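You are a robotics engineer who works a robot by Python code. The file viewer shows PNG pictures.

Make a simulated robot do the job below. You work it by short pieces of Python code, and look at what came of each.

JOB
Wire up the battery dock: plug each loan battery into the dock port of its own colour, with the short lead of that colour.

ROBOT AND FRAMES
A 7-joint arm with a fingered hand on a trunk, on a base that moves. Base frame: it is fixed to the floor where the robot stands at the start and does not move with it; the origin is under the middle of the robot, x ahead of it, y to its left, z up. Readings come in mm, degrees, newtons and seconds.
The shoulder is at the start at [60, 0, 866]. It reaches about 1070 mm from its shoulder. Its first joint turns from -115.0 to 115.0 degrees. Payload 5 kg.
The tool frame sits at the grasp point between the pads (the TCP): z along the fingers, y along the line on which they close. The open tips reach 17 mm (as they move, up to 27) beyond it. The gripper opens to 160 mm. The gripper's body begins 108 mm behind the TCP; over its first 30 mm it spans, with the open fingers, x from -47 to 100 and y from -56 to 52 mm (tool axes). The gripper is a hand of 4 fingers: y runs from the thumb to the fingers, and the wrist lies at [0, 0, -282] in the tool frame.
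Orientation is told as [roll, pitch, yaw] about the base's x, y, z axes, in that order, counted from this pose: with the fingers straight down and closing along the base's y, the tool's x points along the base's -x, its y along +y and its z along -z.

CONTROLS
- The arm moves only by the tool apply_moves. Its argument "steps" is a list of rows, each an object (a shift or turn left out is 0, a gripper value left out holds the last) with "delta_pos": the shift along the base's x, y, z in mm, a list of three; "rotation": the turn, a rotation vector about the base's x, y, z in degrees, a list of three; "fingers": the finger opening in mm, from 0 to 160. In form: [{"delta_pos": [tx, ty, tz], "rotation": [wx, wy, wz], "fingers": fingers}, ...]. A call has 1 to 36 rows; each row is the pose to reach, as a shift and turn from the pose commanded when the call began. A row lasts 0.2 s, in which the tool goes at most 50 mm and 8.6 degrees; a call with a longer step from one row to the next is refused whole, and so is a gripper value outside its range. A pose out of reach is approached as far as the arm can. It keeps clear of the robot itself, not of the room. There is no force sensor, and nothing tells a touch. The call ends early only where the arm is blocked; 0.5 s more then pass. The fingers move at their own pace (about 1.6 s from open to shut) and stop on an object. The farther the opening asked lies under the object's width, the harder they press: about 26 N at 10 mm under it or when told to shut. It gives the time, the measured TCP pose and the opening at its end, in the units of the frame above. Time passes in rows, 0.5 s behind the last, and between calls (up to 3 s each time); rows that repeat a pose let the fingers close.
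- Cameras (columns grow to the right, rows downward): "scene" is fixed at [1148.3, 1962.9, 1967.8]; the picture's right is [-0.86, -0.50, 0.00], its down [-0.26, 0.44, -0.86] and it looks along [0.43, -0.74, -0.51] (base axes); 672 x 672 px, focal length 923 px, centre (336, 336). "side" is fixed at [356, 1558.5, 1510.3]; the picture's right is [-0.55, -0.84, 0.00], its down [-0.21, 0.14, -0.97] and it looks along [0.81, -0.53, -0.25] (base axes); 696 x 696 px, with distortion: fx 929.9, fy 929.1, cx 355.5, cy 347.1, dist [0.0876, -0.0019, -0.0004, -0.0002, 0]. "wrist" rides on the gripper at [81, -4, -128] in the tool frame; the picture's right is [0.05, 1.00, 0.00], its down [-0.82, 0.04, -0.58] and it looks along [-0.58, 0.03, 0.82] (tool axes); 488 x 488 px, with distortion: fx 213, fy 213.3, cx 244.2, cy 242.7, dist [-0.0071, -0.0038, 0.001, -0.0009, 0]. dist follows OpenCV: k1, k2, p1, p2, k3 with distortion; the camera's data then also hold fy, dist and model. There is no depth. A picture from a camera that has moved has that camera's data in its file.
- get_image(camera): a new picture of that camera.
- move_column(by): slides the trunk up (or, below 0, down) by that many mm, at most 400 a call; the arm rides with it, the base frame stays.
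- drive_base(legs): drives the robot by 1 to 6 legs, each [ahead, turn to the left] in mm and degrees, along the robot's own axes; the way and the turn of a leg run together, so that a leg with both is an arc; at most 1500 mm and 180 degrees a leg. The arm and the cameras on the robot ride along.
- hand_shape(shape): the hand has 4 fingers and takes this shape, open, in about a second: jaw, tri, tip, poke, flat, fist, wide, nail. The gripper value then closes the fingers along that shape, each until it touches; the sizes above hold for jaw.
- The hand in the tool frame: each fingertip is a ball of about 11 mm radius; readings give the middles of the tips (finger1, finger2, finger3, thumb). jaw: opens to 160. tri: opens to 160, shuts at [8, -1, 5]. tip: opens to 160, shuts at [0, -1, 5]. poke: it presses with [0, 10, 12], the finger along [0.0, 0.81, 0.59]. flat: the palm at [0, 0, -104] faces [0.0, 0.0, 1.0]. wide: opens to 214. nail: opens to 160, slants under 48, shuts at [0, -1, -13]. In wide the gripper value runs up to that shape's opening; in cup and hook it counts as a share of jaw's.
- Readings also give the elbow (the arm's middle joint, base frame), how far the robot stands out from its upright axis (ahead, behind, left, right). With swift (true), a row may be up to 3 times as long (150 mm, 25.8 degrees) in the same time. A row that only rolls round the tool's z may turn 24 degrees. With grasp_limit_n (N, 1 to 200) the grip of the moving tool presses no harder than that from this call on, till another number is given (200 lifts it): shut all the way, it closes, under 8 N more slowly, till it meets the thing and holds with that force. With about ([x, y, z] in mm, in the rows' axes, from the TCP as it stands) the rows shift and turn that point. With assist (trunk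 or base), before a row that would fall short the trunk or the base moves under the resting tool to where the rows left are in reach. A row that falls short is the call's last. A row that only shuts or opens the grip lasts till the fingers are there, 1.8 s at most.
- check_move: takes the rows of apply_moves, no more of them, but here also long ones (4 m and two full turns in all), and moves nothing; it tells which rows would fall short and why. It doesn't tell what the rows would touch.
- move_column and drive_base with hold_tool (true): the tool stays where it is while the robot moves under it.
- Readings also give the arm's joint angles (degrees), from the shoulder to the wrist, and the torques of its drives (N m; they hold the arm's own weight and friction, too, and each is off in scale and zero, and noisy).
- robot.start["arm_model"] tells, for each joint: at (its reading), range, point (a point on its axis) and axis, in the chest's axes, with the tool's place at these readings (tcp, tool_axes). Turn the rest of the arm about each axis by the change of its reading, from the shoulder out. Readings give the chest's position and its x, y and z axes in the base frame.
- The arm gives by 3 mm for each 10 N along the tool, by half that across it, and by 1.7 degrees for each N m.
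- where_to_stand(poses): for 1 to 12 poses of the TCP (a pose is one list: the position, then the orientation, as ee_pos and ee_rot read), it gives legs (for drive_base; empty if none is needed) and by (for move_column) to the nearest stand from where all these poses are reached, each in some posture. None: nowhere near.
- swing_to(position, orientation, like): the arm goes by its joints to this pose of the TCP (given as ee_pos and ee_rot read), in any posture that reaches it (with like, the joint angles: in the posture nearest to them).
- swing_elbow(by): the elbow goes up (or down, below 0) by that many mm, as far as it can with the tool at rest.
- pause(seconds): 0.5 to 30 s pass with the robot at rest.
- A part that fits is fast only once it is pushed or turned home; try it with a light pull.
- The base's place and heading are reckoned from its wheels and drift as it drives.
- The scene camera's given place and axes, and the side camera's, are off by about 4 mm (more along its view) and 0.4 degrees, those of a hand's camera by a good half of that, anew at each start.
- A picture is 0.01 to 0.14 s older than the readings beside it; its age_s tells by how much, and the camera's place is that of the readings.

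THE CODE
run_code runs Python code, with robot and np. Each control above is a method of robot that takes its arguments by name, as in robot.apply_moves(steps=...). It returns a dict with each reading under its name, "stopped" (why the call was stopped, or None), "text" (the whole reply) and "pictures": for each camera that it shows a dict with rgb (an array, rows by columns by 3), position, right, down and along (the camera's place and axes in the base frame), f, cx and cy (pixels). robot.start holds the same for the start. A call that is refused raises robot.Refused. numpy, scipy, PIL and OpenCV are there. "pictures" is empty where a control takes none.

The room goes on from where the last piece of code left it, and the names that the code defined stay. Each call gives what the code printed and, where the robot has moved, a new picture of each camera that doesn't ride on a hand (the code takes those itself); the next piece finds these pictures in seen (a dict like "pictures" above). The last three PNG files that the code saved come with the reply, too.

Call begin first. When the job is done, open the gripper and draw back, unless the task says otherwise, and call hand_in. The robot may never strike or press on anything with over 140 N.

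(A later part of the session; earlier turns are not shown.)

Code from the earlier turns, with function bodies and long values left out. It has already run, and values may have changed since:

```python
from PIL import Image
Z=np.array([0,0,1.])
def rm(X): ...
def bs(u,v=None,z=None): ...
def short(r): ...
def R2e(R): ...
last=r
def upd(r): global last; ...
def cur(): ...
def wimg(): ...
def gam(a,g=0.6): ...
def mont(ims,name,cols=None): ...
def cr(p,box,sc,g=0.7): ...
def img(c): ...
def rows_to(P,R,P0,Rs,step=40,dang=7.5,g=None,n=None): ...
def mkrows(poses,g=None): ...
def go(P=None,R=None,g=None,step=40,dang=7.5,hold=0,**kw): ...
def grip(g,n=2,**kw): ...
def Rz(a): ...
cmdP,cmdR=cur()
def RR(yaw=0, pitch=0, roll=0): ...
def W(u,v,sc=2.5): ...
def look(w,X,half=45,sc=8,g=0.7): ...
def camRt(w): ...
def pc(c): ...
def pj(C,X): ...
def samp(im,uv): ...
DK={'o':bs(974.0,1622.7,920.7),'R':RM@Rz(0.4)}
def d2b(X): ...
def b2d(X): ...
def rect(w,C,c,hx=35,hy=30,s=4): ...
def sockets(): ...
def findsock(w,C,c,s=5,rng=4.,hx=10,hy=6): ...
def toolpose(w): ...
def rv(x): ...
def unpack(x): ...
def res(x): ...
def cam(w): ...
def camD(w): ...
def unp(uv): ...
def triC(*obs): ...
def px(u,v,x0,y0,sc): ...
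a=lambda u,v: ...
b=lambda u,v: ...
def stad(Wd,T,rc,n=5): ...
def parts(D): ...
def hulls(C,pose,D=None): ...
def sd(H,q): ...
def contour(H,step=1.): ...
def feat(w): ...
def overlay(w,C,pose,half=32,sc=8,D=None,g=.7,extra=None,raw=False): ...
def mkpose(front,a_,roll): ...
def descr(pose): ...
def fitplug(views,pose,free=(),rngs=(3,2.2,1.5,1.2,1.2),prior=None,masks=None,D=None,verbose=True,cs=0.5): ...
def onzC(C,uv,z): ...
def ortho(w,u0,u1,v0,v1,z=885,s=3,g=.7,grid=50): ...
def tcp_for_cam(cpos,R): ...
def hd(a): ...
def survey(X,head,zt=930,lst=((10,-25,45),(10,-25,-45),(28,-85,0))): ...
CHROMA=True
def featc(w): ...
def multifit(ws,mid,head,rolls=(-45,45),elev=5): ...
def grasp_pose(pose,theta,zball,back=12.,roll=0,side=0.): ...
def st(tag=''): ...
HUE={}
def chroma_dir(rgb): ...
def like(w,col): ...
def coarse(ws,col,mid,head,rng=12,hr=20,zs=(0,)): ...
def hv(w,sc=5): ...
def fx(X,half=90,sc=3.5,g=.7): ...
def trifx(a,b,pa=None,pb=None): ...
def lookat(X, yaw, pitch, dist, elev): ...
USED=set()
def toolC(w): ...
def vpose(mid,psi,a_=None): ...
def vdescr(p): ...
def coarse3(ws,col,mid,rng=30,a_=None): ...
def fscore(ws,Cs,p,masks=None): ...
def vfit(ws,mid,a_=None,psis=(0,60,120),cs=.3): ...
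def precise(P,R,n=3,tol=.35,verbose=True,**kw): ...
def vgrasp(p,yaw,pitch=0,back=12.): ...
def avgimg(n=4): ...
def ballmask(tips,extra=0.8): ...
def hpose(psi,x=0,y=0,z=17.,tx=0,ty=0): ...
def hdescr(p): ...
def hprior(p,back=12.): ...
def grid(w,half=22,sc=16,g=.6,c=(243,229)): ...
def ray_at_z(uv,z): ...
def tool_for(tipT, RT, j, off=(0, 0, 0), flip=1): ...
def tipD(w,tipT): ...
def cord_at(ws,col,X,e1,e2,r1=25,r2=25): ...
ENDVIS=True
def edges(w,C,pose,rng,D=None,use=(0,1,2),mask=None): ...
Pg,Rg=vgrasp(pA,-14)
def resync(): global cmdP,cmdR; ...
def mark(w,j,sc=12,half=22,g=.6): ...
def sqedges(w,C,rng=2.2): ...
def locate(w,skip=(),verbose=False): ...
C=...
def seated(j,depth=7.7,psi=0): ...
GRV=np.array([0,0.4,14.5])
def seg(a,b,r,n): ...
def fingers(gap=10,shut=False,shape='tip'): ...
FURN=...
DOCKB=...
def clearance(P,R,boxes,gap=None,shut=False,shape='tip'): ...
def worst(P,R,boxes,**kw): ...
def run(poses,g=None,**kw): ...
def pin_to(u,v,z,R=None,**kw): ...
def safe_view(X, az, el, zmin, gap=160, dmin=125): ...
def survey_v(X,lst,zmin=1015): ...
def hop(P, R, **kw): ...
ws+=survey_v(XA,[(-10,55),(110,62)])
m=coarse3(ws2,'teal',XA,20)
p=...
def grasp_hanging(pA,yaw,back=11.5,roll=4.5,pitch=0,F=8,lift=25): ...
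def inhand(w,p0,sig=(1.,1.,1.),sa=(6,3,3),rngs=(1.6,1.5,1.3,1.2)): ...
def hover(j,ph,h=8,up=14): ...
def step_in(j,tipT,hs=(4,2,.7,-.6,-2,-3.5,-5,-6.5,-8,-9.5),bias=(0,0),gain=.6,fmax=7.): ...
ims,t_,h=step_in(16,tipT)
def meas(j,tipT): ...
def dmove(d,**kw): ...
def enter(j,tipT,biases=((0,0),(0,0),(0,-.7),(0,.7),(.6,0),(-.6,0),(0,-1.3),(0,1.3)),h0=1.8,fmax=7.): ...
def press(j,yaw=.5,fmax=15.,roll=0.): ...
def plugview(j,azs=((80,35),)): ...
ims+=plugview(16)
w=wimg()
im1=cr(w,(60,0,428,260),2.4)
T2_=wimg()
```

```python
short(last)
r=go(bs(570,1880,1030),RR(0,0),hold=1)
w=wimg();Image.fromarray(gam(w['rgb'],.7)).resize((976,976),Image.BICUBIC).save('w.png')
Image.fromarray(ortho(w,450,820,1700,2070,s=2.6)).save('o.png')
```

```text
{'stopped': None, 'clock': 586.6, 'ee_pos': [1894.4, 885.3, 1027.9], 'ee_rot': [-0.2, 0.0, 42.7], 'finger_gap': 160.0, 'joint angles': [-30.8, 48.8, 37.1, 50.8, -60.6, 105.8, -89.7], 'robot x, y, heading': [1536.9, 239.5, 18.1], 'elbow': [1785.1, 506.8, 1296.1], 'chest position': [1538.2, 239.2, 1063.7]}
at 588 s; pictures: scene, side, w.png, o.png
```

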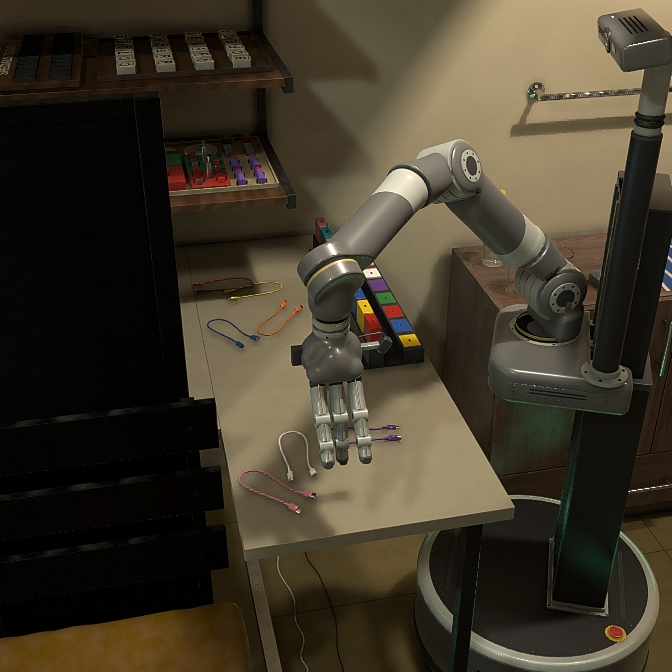

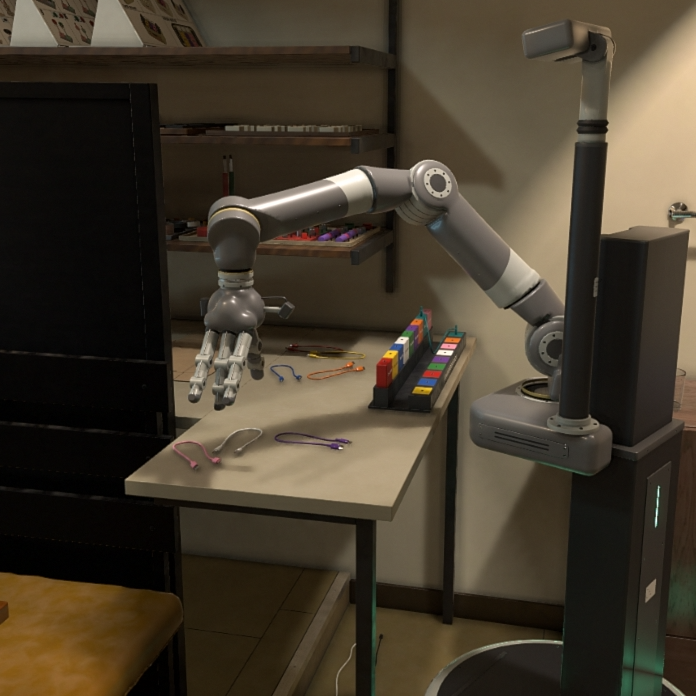

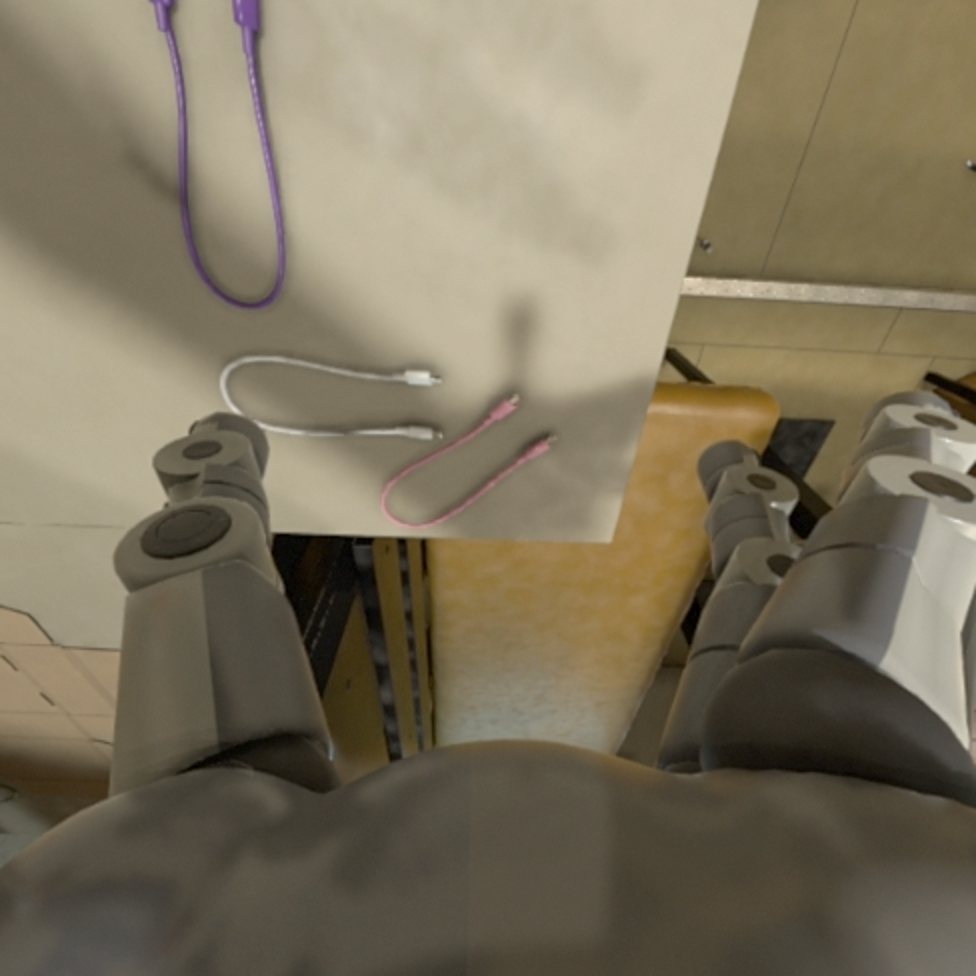

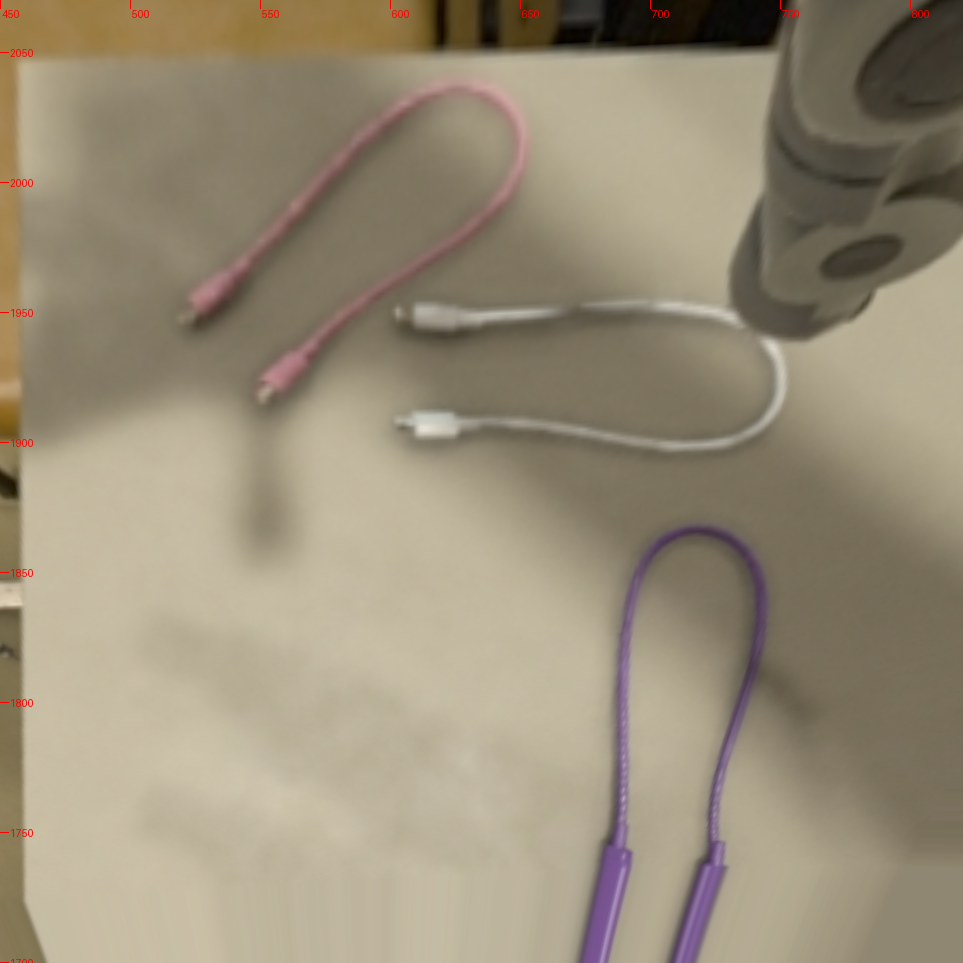

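```python
def csamp(w,u,v,z=886): return samp(w['rgb'].astype(float),pj(cam(w),bs(u,v,z))[None])[0]
for n_,(u_,v_) in dict(pink=(559,1927),pink2=(532,1958),purple=(720,1868),purple2=(690,1750),white=(617,1907),desk=(600,1850),desk2=(500,1990)).items():
    c_=csamp(w,u_,v_);print(n_,c_,chroma_dir(c_),np.linalg.norm(c_-c_.mean())/(c_.sum()+20))
HUE['pink']=(chroma_dir(csamp(w,559,1927)),.04,.75)
HUE['purple']=(chroma_dir(csamp(w,690,1745)),.04,.6)
upd(robot.hand_shape(shape='nail'))
ENDVIS=False
X=bs(559,1926,886)
for pi,fw,lat in ((10,-25,45),(10,-25,-45),(28,-85,0)):
    R=RR(42-90,pi);P=tcp_for_cam(X+hd(42)*fw+hd(42+90)*lat,R);P[2]=935;print(rm(P),worst(P,R,FURN,gap=160),worst(P,R,DOCKB,gap=160))
```

```text
pink [153.64  94.74  99.04] [ 0.81 -0.45 -0.36] 0.12638859715470163
pink2 [149.16  96.83  99.59] [ 0.82 -0.44 -0.37] 0.11391202876793124
purple [71.17 59.31 61.37] [ 0.81 -0.52 -0.29] 0.04229767170334446
purple2 [104.98  80.21 110.8 ] [ 0.28 -0.8   0.53] 0.07271428600326317
white [186.52 185.98 170.82] [ 0.43  0.39 -0.82] 0.022372547912163403
desk [171.02 158.65 129.71] [ 0.6   0.18 -0.78] 0.0625416580271109
desk2 [109.92  99.09  76.4 ] [ 0.61  0.16 -0.77] 0.07920586820986762
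[ 583.98 2014.27  935.  ] ('chair', -45.6, [-30, 124, -14]) ('desk', 33.7, [0, -98, 14])
[ 644.2  1947.39  935.  ] ('chair', 21.3, [-30, 124, -14]) ('desk', 33.7, [0, -98, 14])
[ 591.74 1960.71  935.  ] ('chair', 12.8, [-30, 124, -14]) ('desk', 35.1, [0, -98, 14])
at 589 s; pictures: scene, side
```

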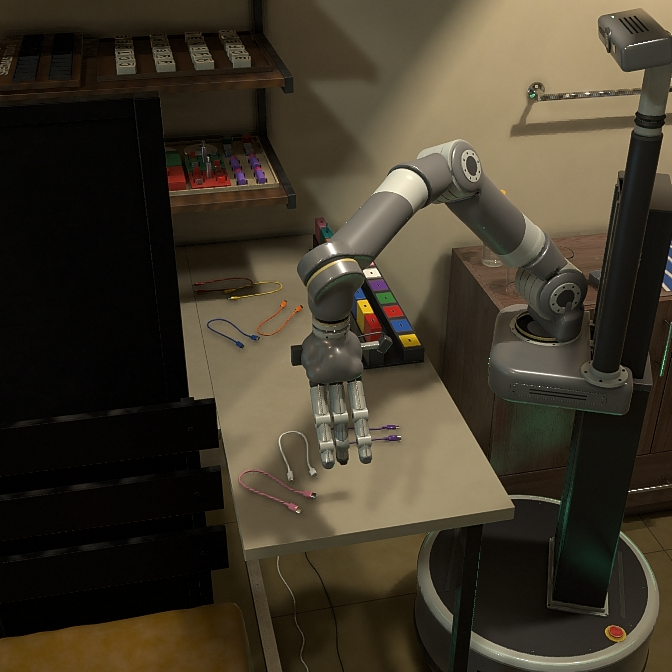

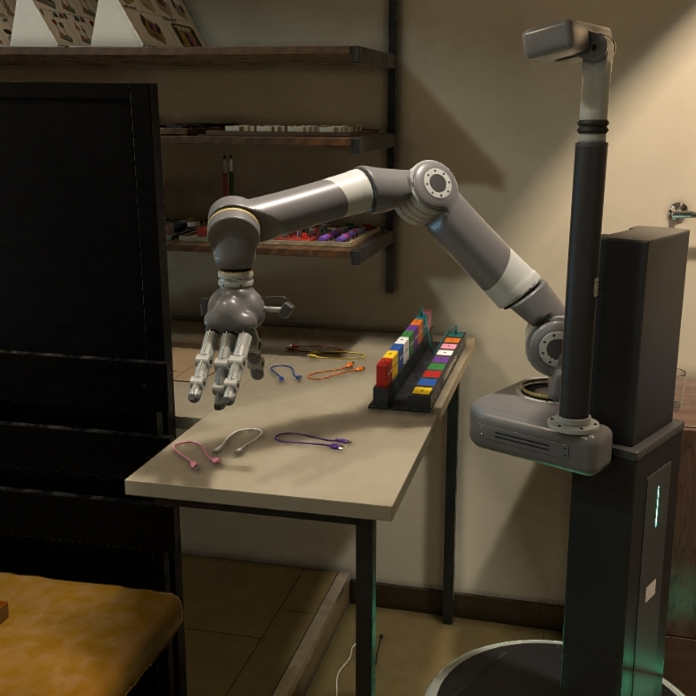

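```python
lst=((10,-25,-45),(28,-85,0),(10,-70,25))
for pi,fw,lat in lst:
    R=RR(42-90,pi);P=tcp_for_cam(X+hd(42)*fw+hd(42+90)*lat,R);P[2]=935;print(rm(P),worst(P,R,FURN,gap=160))
go(bs(600,1900,1000),RR(-48,10))
ws=survey(X,42,zt=935,lst=lst)
m,h=coarse(ws,'pink',X,222)
p,C=multifit(ws,m,h,rolls=(40,-40))
mont([overlay(w,c,p,half=26,sc=6) for w,c in zip(ws,C)]+[overlay(w,c,p,half=26,sc=6,raw=True) for w,c in zip(ws,C)],'m.png',3)
Pg,Rg=grasp_pose(p,-1e-6,893.,back=10);print(rm(Pg),R2e(Rg),worst(Pg,Rg,FURN,gap=20))
```

```text
[ 644.2  1947.39  935.  ] ('chair', 21.3, [-30, 124, -14])
[ 591.74 1960.71  935.  ] ('chair', 12.8, [-30, 124, -14])
[ 563.92 1969.3   935.  ] ('chair', -0.6, [-30, 124, -14])
Traceback (most recent call last):
  File "code96", line 5, in <module>
    ws=survey(X,42,zt=935,lst=lst)
  File "code22", line 8, in survey
    go(P,R,hold=1);ws.append(wimg())
    ~~^^^^^^^^^^^^
  File "code6", line 34, in go
    return run(ps+[ps[-1]]*hold,g,**kw)
  File "code74", line 27, in run
    if d<8: raise RuntimeError(f'too close to {k} {d} {s_} at {rm(P)}')
            ^^^^^^^^^^^^^^^^^^^^^^^^^^^^^^^^^^^^^^^^^^^^^^^^^^^^^^^^^^^
RuntimeError: too close to chair 3.7 [-30, 124, -14] at [ 573.19 1966.43  935.  ]
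at 593 s; pictures: scene, side
```

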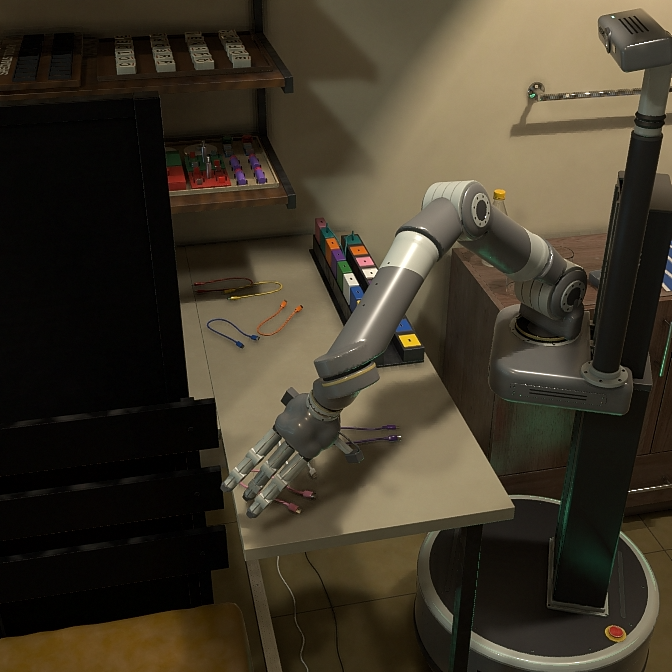

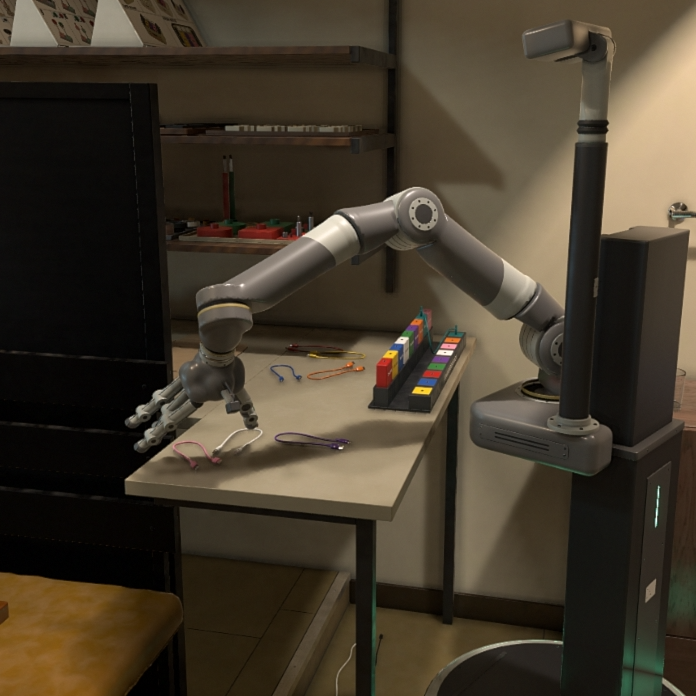

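```python
def survey(X,head,zt=935,lst=((10,-25,45),(10,-25,-45),(28,-85,0))):
    ws=[]
    for pi,fw,lat in lst:
        R=RR(head-90,pi);P=tcp_for_cam(X+hd(head)*fw+hd(head+90)*lat,R);P[2]=zt
        if worst(P,R,FURN,gap=160)[1]<10 or worst(P,R,DOCKB,gap=160)[1]<20: print('skip',pi,fw,lat);continue
        go(P,R,hold=1);ws.append(wimg())
    return ws
ws=survey(X,42,zt=935,lst=((28,-85,0),(10,-25,-45),(10,-60,-10)))
m,h=coarse(ws,'pink',X,222)
p,C=multifit(ws,m,h,rolls=(40,-40))
mont([overlay(w,c,p,half=26,sc=6) for w,c in zip(ws,C)]+[overlay(w,c,p,half=26,sc=6,raw=True) for w,c in zip(ws,C)],'m.png',3)
Pg,Rg=grasp_pose(p,-1e-6,893.,back=10);print(rm(Pg),R2e(Rg),worst(Pg,Rg,FURN,gap=20))
```

```text
coarse 0.86 [ 561.09 1926.78  886.  ] 232.0
   40 mid [ 558.75 1925.51  888.18] head(room) -132.0 elev 12.0 roll 31.0 score 1.125
   -40 mid [ 558.75 1925.43  888.42] head(room) -132.0 elev 12.0 roll 31.2 score 1.144
[ 560.98 1927.91  898.  ] [0.   0.   0.93] ('chair', 45.9, [-30, 124, -14])
at 596 s; pictures: scene, side, m.png
```

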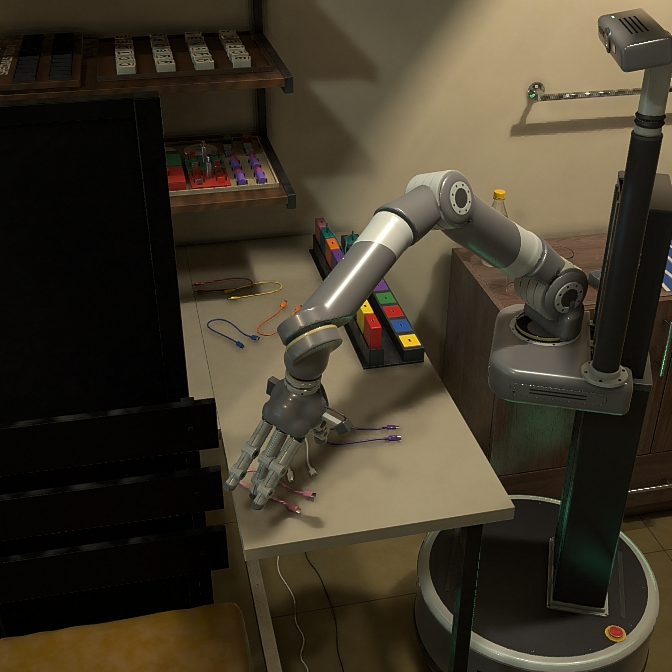

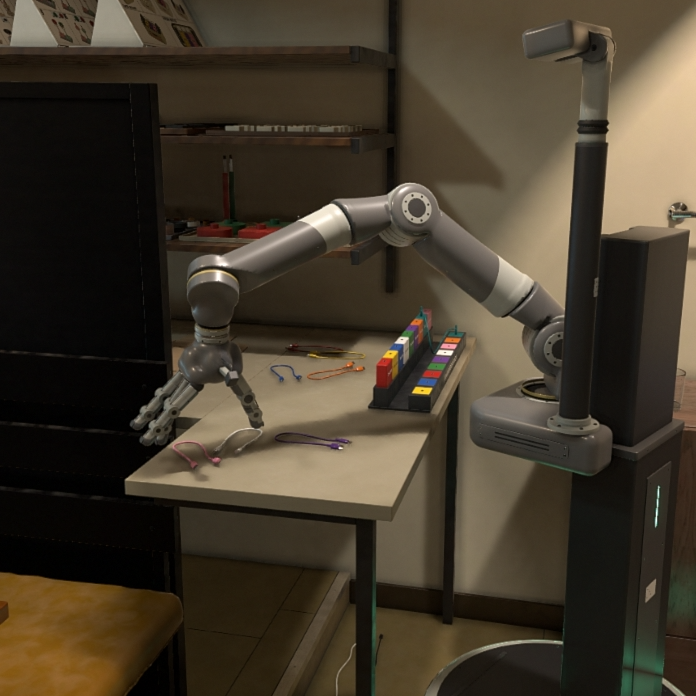

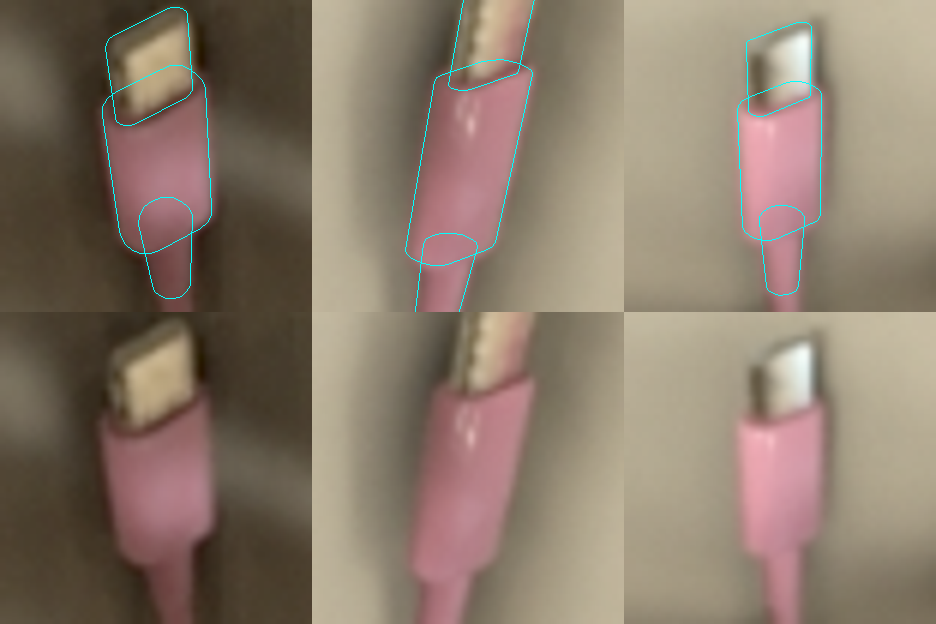

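```python
def nailpick(Pg,Rg,zlow=881.5,lift=40):
    P=Pg.copy();P[2]=945;go(P,Rg,g=20);grip(20,6,grasp_limit_n=200)
    P[2]=905;go(P,step=12,hold=1);w0=wimg();st('above')
    P[2]=zlow;go(P,step=5,hold=1);st('down');w1=wimg()
    grip(0,4,grasp_limit_n=5);st('shut');w2=wimg()
    go(cmdP+Z*lift,step=7,hold=1);st('up');w3=wimg()
    return [cr(w,(184,150,304,270),3) for w in (w0,w1,w2,w3)]
mont(nailpick(Pg,Rg),'m.png',4)
```

```text
above err [0.47 0.46 0.3 ] rot [ 0.1  -0.   -0.07] gap 20.7 tips [[-0.1, 21.6, -11.7], [0.3, -22.8, -14.1]] idle -13.0 -11.8 tq [0.73, -29.64, 5.63, -7.14, -0.12, -0.12, 0.15]
down err [ 0.56  1.74 -0.3 ] rot [ 0.1   0.1  -0.07] gap 20.7 tips [[-0.1, 21.6, -11.7], [0.3, -22.8, -14.1]] idle -13.0 -11.8 tq [0.45, -29.56, 5.63, -7.3, -0.18, -0.12, 0.14]
shut err [-0.77  1.48  0.6 ] rot [-0.3   0.   -0.07] gap 3.2 tips [[-0.1, 11.1, -12.4], [-0.7, -14.4, -14.8]] idle -6.0 -6.4 tq [1.54, -28.06, 4.92, -5.92, -0.1, 0.48, 0.16]
up err [-1.47  1.31  1.  ] rot [-0.1  -0.    0.03] gap 2.8 tips [[-0.5, 10.8, -12.0], [-0.7, -14.4, -14.8]] idle -4.5 -4.1 tq [0.45, -28.55, 5.42, -7.67, -0.21, 0.05, 0.11]
at 605 s; pictures: scene, side, m.png
```

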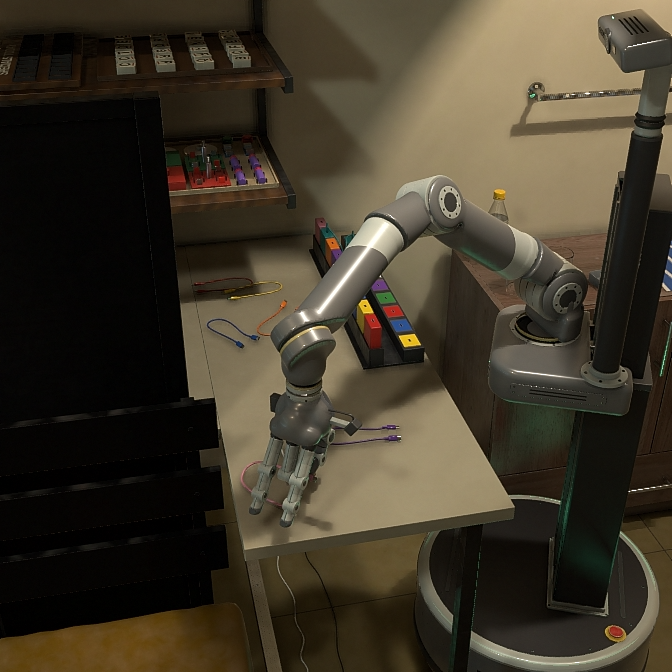

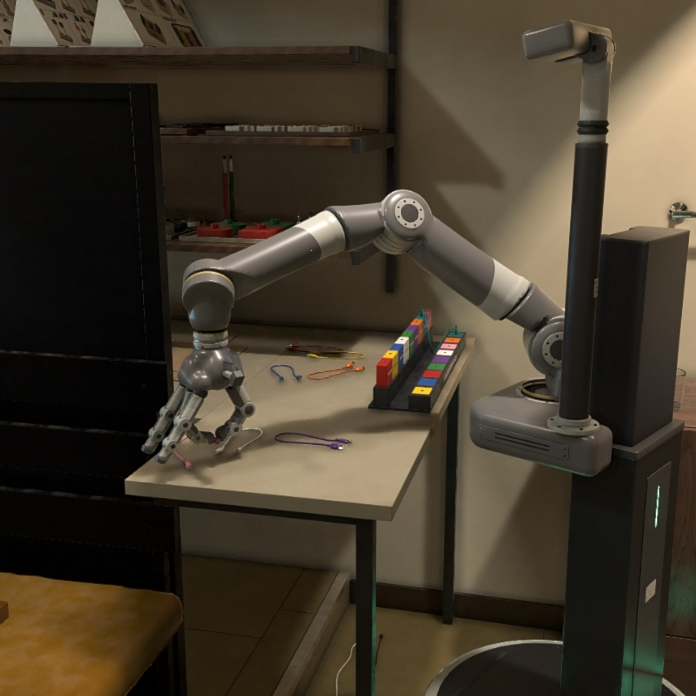

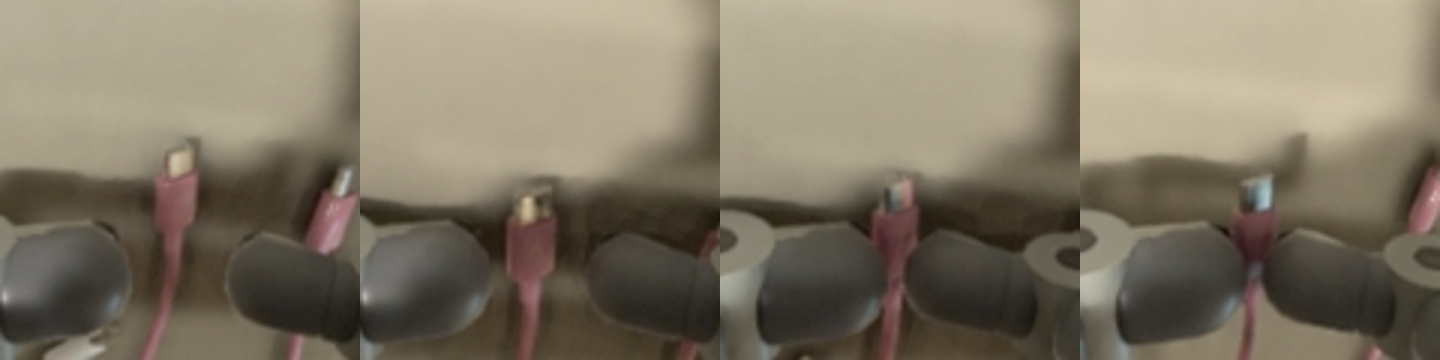

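```python
go(bs(555,1928,1050),step=10)
go(bs(560,1915,1200),step=14,hold=1);st()
go(bs(700,1850,1270),RR(-20,0),step=25,dang=4)
go(bs(1026,1725,1270),RR(0,0),step=25,dang=4,hold=4);st()
w=wimg();mont([cr(w,(144,130,344,330),3.15)]+fx(bs(1026,1725,1100),half=140,sc=2.25),'m.png',3)
```

```text
err [1.81 1.43 0.  ] rot [-0.2  -0.    0.03] gap 2.2 tips [[-0.5, 10.0, -11.3], [-0.1, -15.5, -13.7]] idle -3.5 -2.9 tq [0.93, -29.66, 1.6, -6.99, -0.18, 0.13, 0.08]
 err [ 0.59 -0.62  1.5 ] rot [ 0.1  0.1 -0.1] gap 2.2 tips [[-0.5, 10.0, -11.3], [-0.1, -15.5, -13.7]] idle -3.5 -2.9 tq [0.5, -13.21, 0.84, -8.11, -0.21, 0.15, 0.15]
at 619 s; pictures: scene, side, m.png
```

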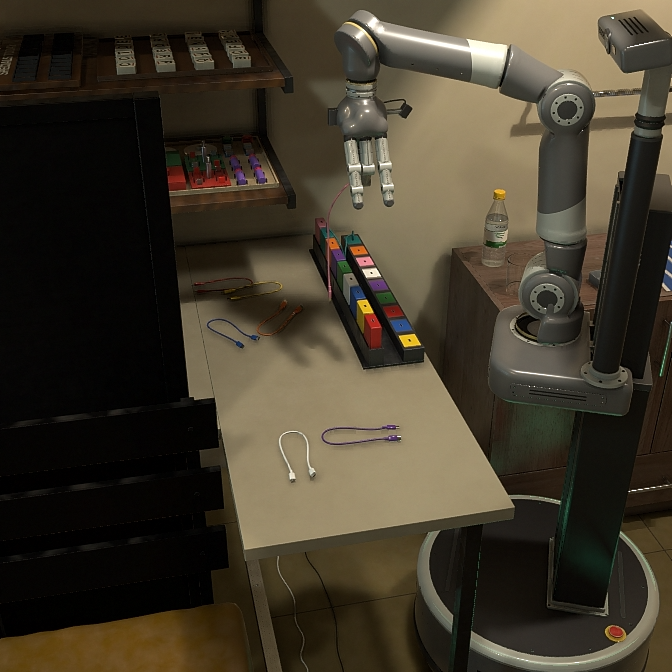

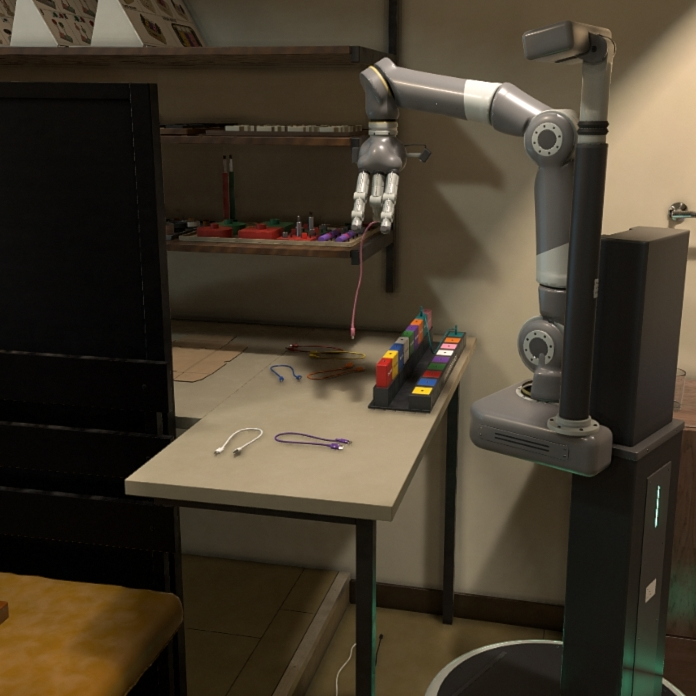

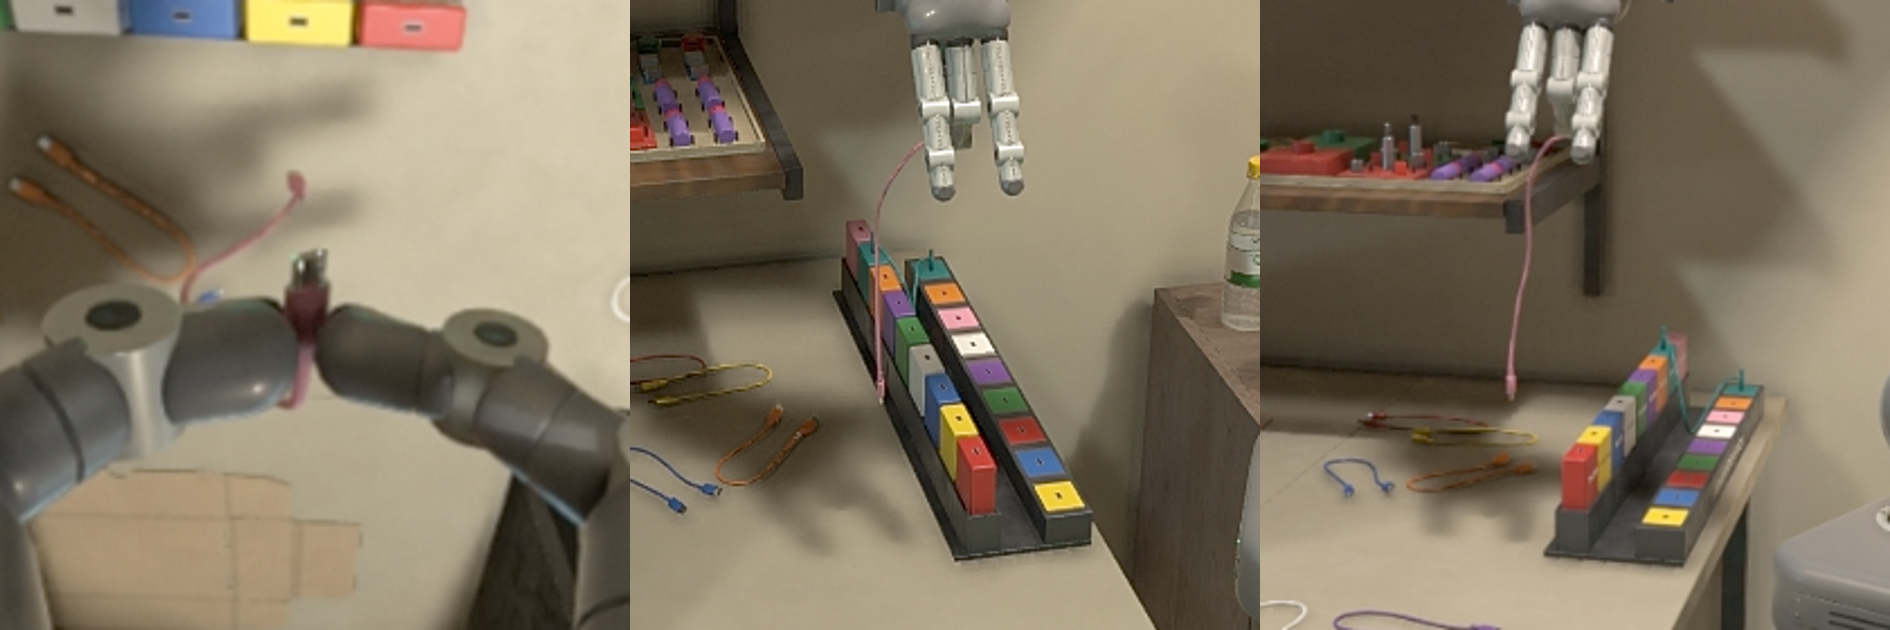

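```python
print(trifx((329,295),(352,332)))
go(bs(1000,1790,1275),RR(0,0),step=20)
for y_ in (-60,-120,-178): go(bs(1000,1790,1275),RR(y_,0),dang=6)
go(hold=5);short(last)
w=wimg();mont([cr(w,(94,80,394,380),2.1)]+fx(bs(1000,1750,1100),half=140,sc=2.25),'m.png',3)
```

```text
(array([1020.83, 1791.45, 1027.57]), [0.5859984403997788, 0.5859984404000248])
{'stopped': None, 'clock': 631.0, 'ee_pos': [1992.4, 484.5, 1274.1], 'ee_rot': [0.0, -0.2, -135.0], 'finger_gap': 2.2, 'joint angles': [-8.0, 6.0, 4.6, 73.1, -45.0, 126.0, 30.9], 'robot x, y, heading': [1536.9, 239.5, 18.1], 'elbow': [1665.2, 295.8, 1445.9], 'chest position': [1539.2, 239.3, 1062.5]}
at 631 s; pictures: scene, side, m.png
```

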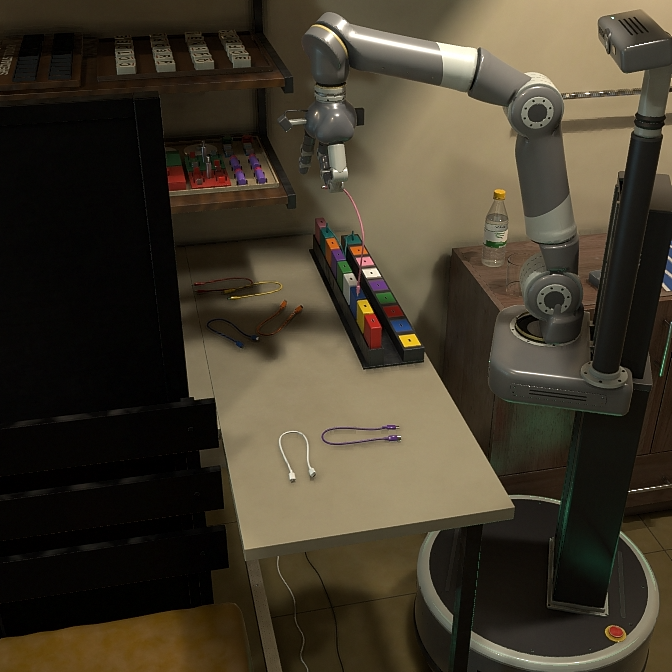

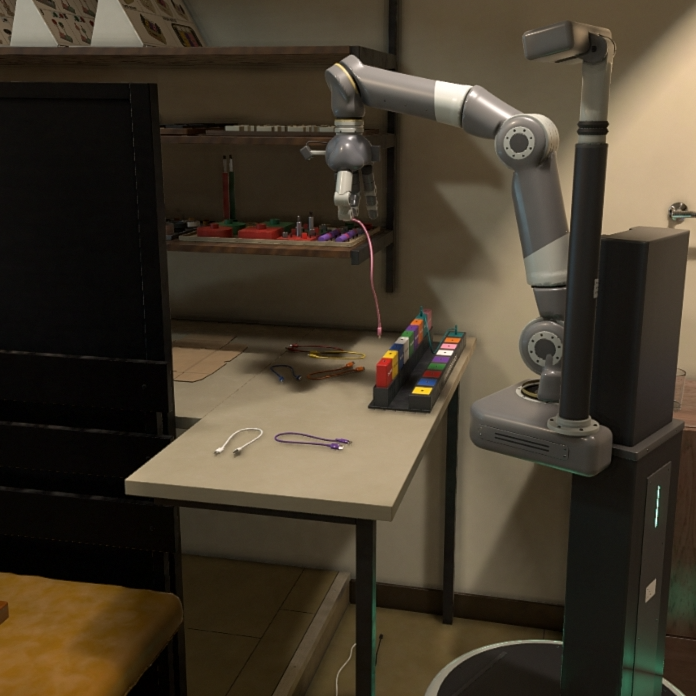

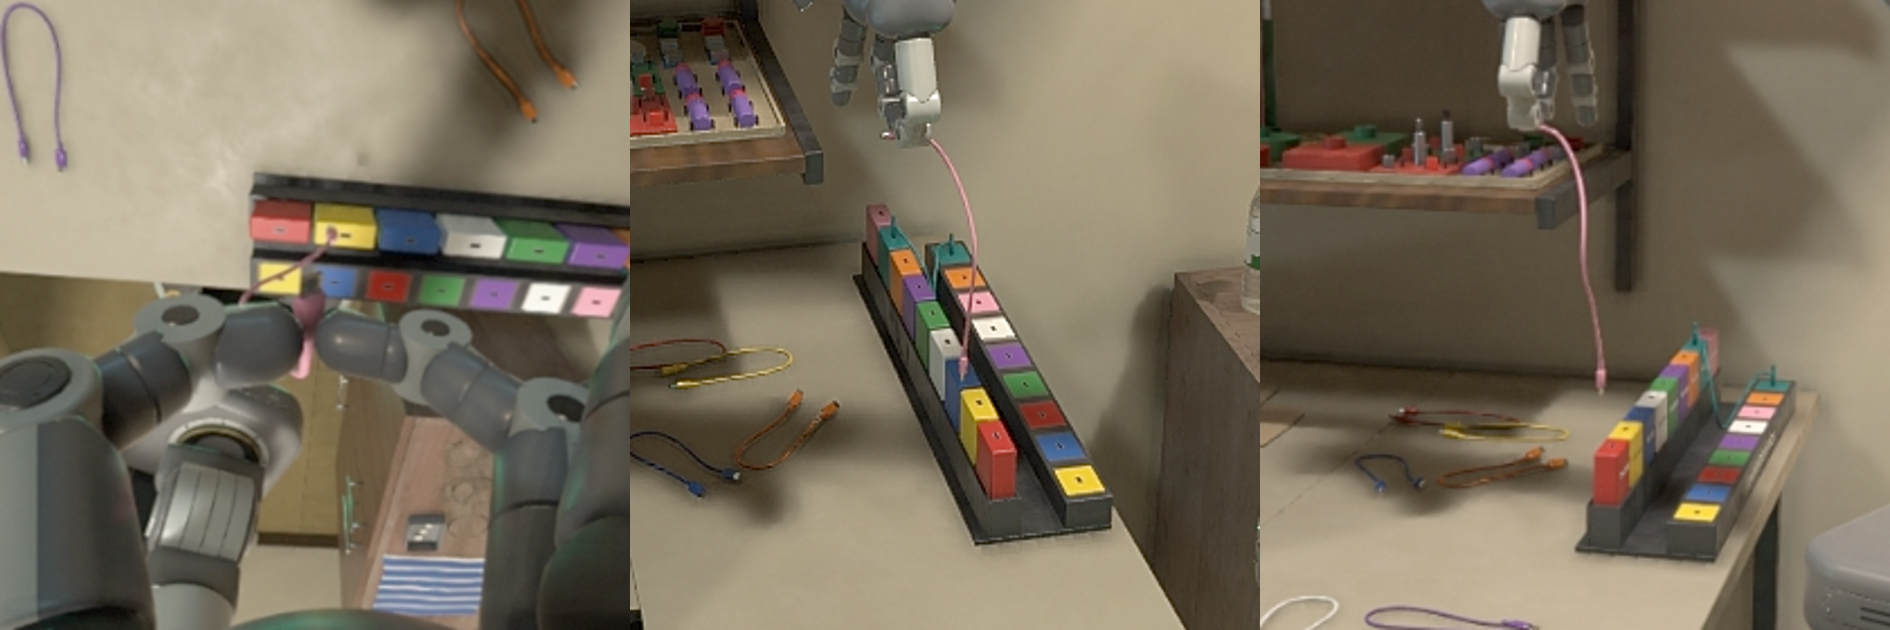

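```python
Fp,e=trifx((357,289),(379,330));off=Fp-rm(cmdP);print(Fp,e,off)
T=np.array([1039,1672,0.])-off;print(T)
go(bs(T[0],T[1],1275),step=12,hold=3)
go(bs(T[0],T[1],1205),step=10,hold=2)
ims=fx(bs(1039,1690,1000),half=70,sc=3.5)
go(bs(T[0]+5,1790,1175),step=10,hold=1)
ims+=fx(bs(1039,1690,1000),half=70,sc=3.5)
mont(ims,'m.png',4)
```

```text
[1019.78 1729.89 1035.73] [0.7524645644343514, 0.7524645644346559] [  19.78  -60.11 -239.27]
[1019.22 1732.11  239.27]
at 638 s; pictures: scene, side, m.png
```

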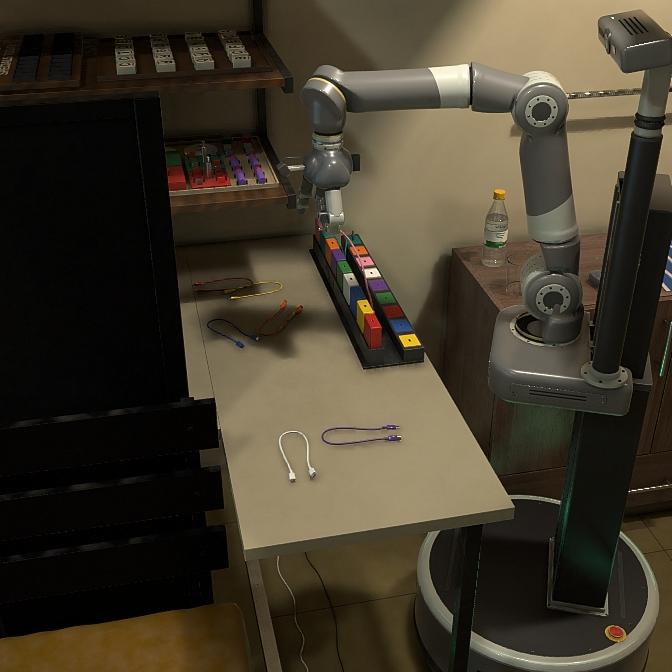

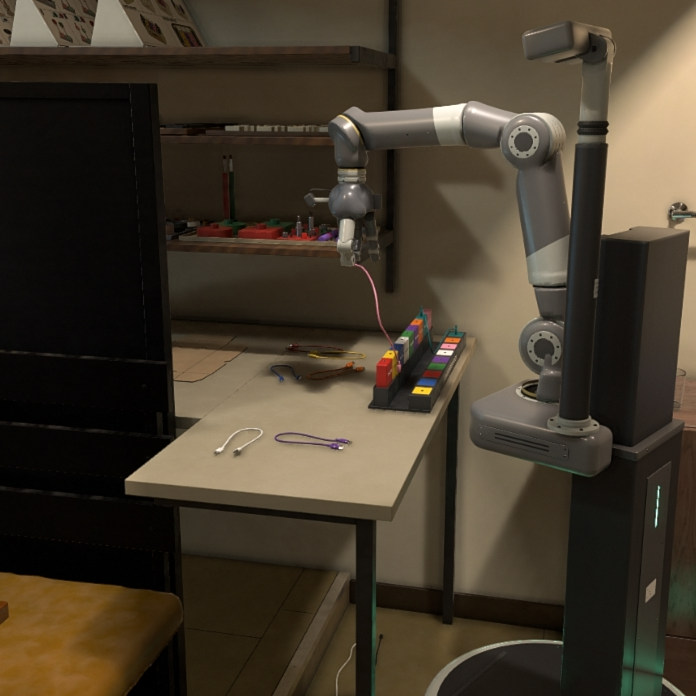

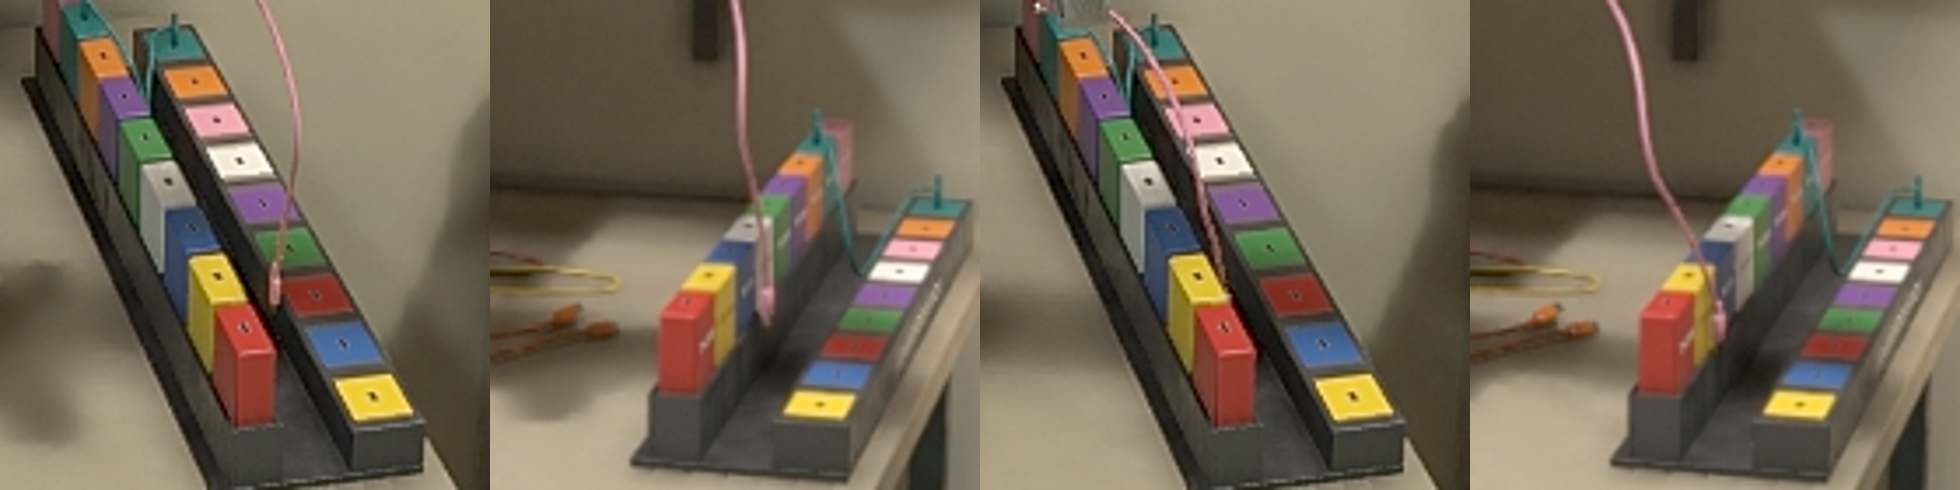

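```python
ims=[]
Rl=RR(-178,0,12)
go(bs(1028,1850,1090),Rl,step=12)
go(bs(1028,1880,1000),step=12,hold=1);ims+=fx(bs(1039,1740,980),half=70,sc=3.5)
go(bs(1028,1895,930),step=10);go(bs(1028,1900,892),step=8,hold=1);st();ims+=fx(bs(1039,1740,980),half=70,sc=3.5)
mont(ims,'m.png',4)
```

```text
err [ 0.4  0.7 -0.3] rot [ 0.   -0.12  0.08] gap 2.1 tips [[-0.5, 10.0, -11.3], [-0.1, -15.5, -13.7]] idle -3.5 -2.9 tq [0.17, -24.94, 1.64, -7.28, -0.78, -0.17, 0.19]
at 647 s; pictures: scene, side, m.png
```

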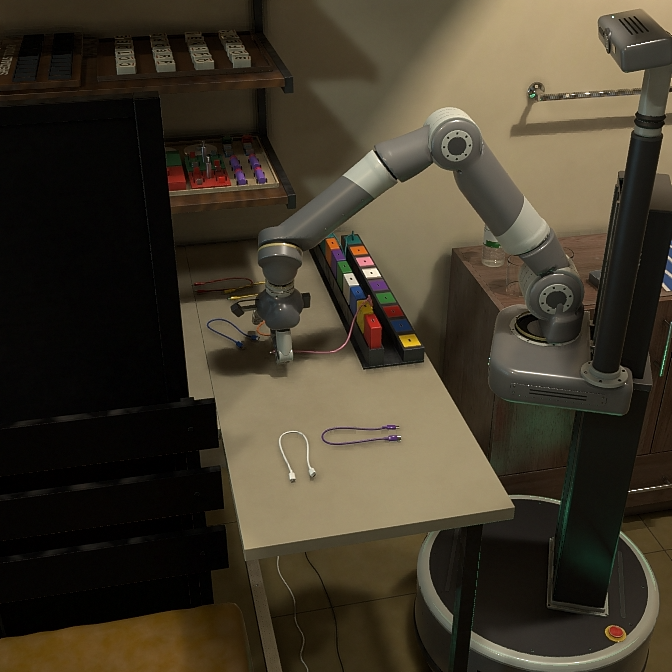

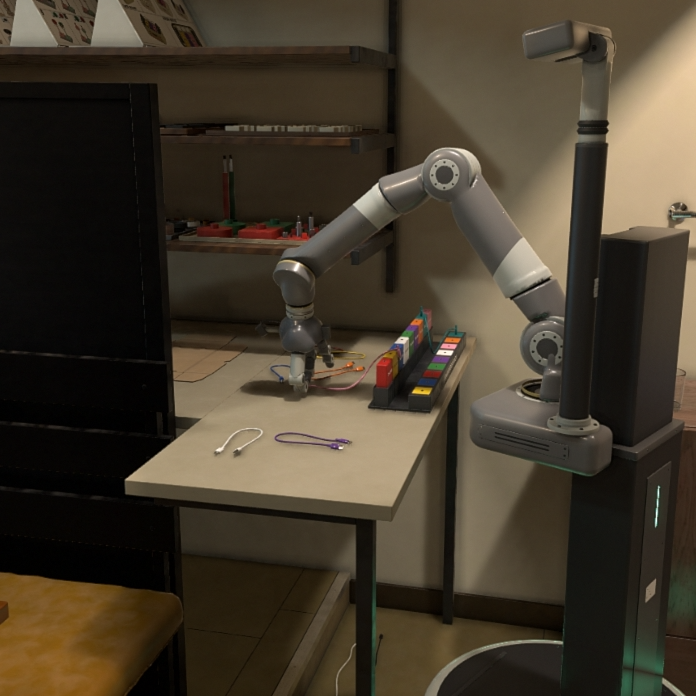

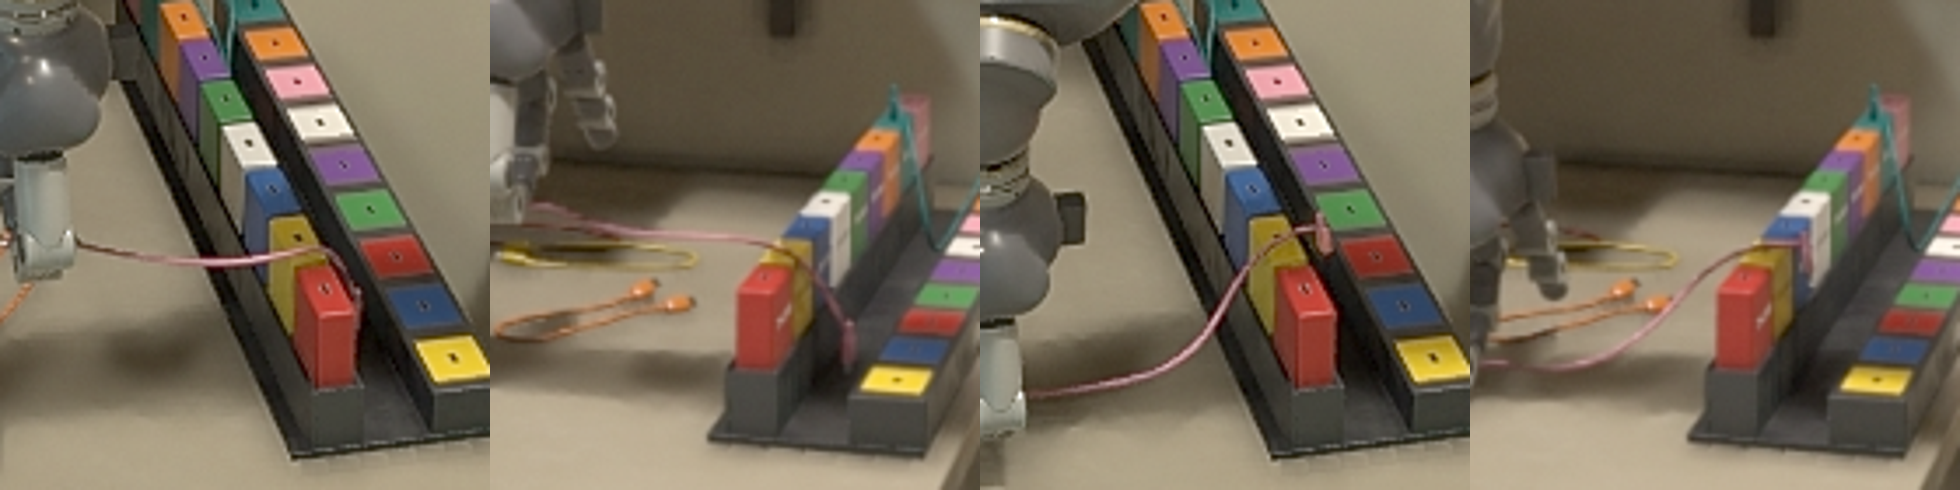

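```python
grip(22,5,grasp_limit_n=200)
go(cmdP+Z*60,step=12)
go(bs(1000,1850,1080),RR(-178,0))
for y_ in (-120,-60): go(bs(1000,1820,1080),RR(y_,0))
upd(robot.hand_shape(shape='tip'))
ENDVIS=True
mont(fx(bs(1039,1740,980),half=70,sc=5),'f.png',2)
Fp,e=trifx((370,300),(395,351));print(Fp,e)
X=bs(1042,1675,972)
ws=survey_v(X,[(-10,55),(50,55),(110,62)])
m=coarse3(ws,'pink',X,25)
pA,CA=vfit(ws,m)
mont([overlay(w,c,pA,half=26,sc=6) for w,c in zip(ws,CA)]+[overlay(w,c,pA,half=52,sc=3,raw=True) for w,c in zip(ws,CA)],'m.png',3)
```

```text
[1043.89 1695.8   987.5 ] [3.544181050482924, 3.5441810504826226]
STOP None err [ 36.93 -13.88   5.71] 43.93245489717735 [-16.6, -17.8, -7.6, 143.9, -52.7, 25.9, -36.5]
coarse 0.41 [1055.6  1651.44  964.  ]
   0 mid [1056.42 1651.7   962.99] tilt(u,v) 4.1 0.4 psi -10.9 score 0.157
   60 mid [1056.04 1651.2   965.79] tilt(u,v) 2.0 -2.9 psi 82.0 score 0.202
   120 mid [1056.19 1651.18  965.05] tilt(u,v) 1.4 -3.0 psi -58.6 score 0.193
at 663 s; pictures: scene, side, f.png, m.png
```

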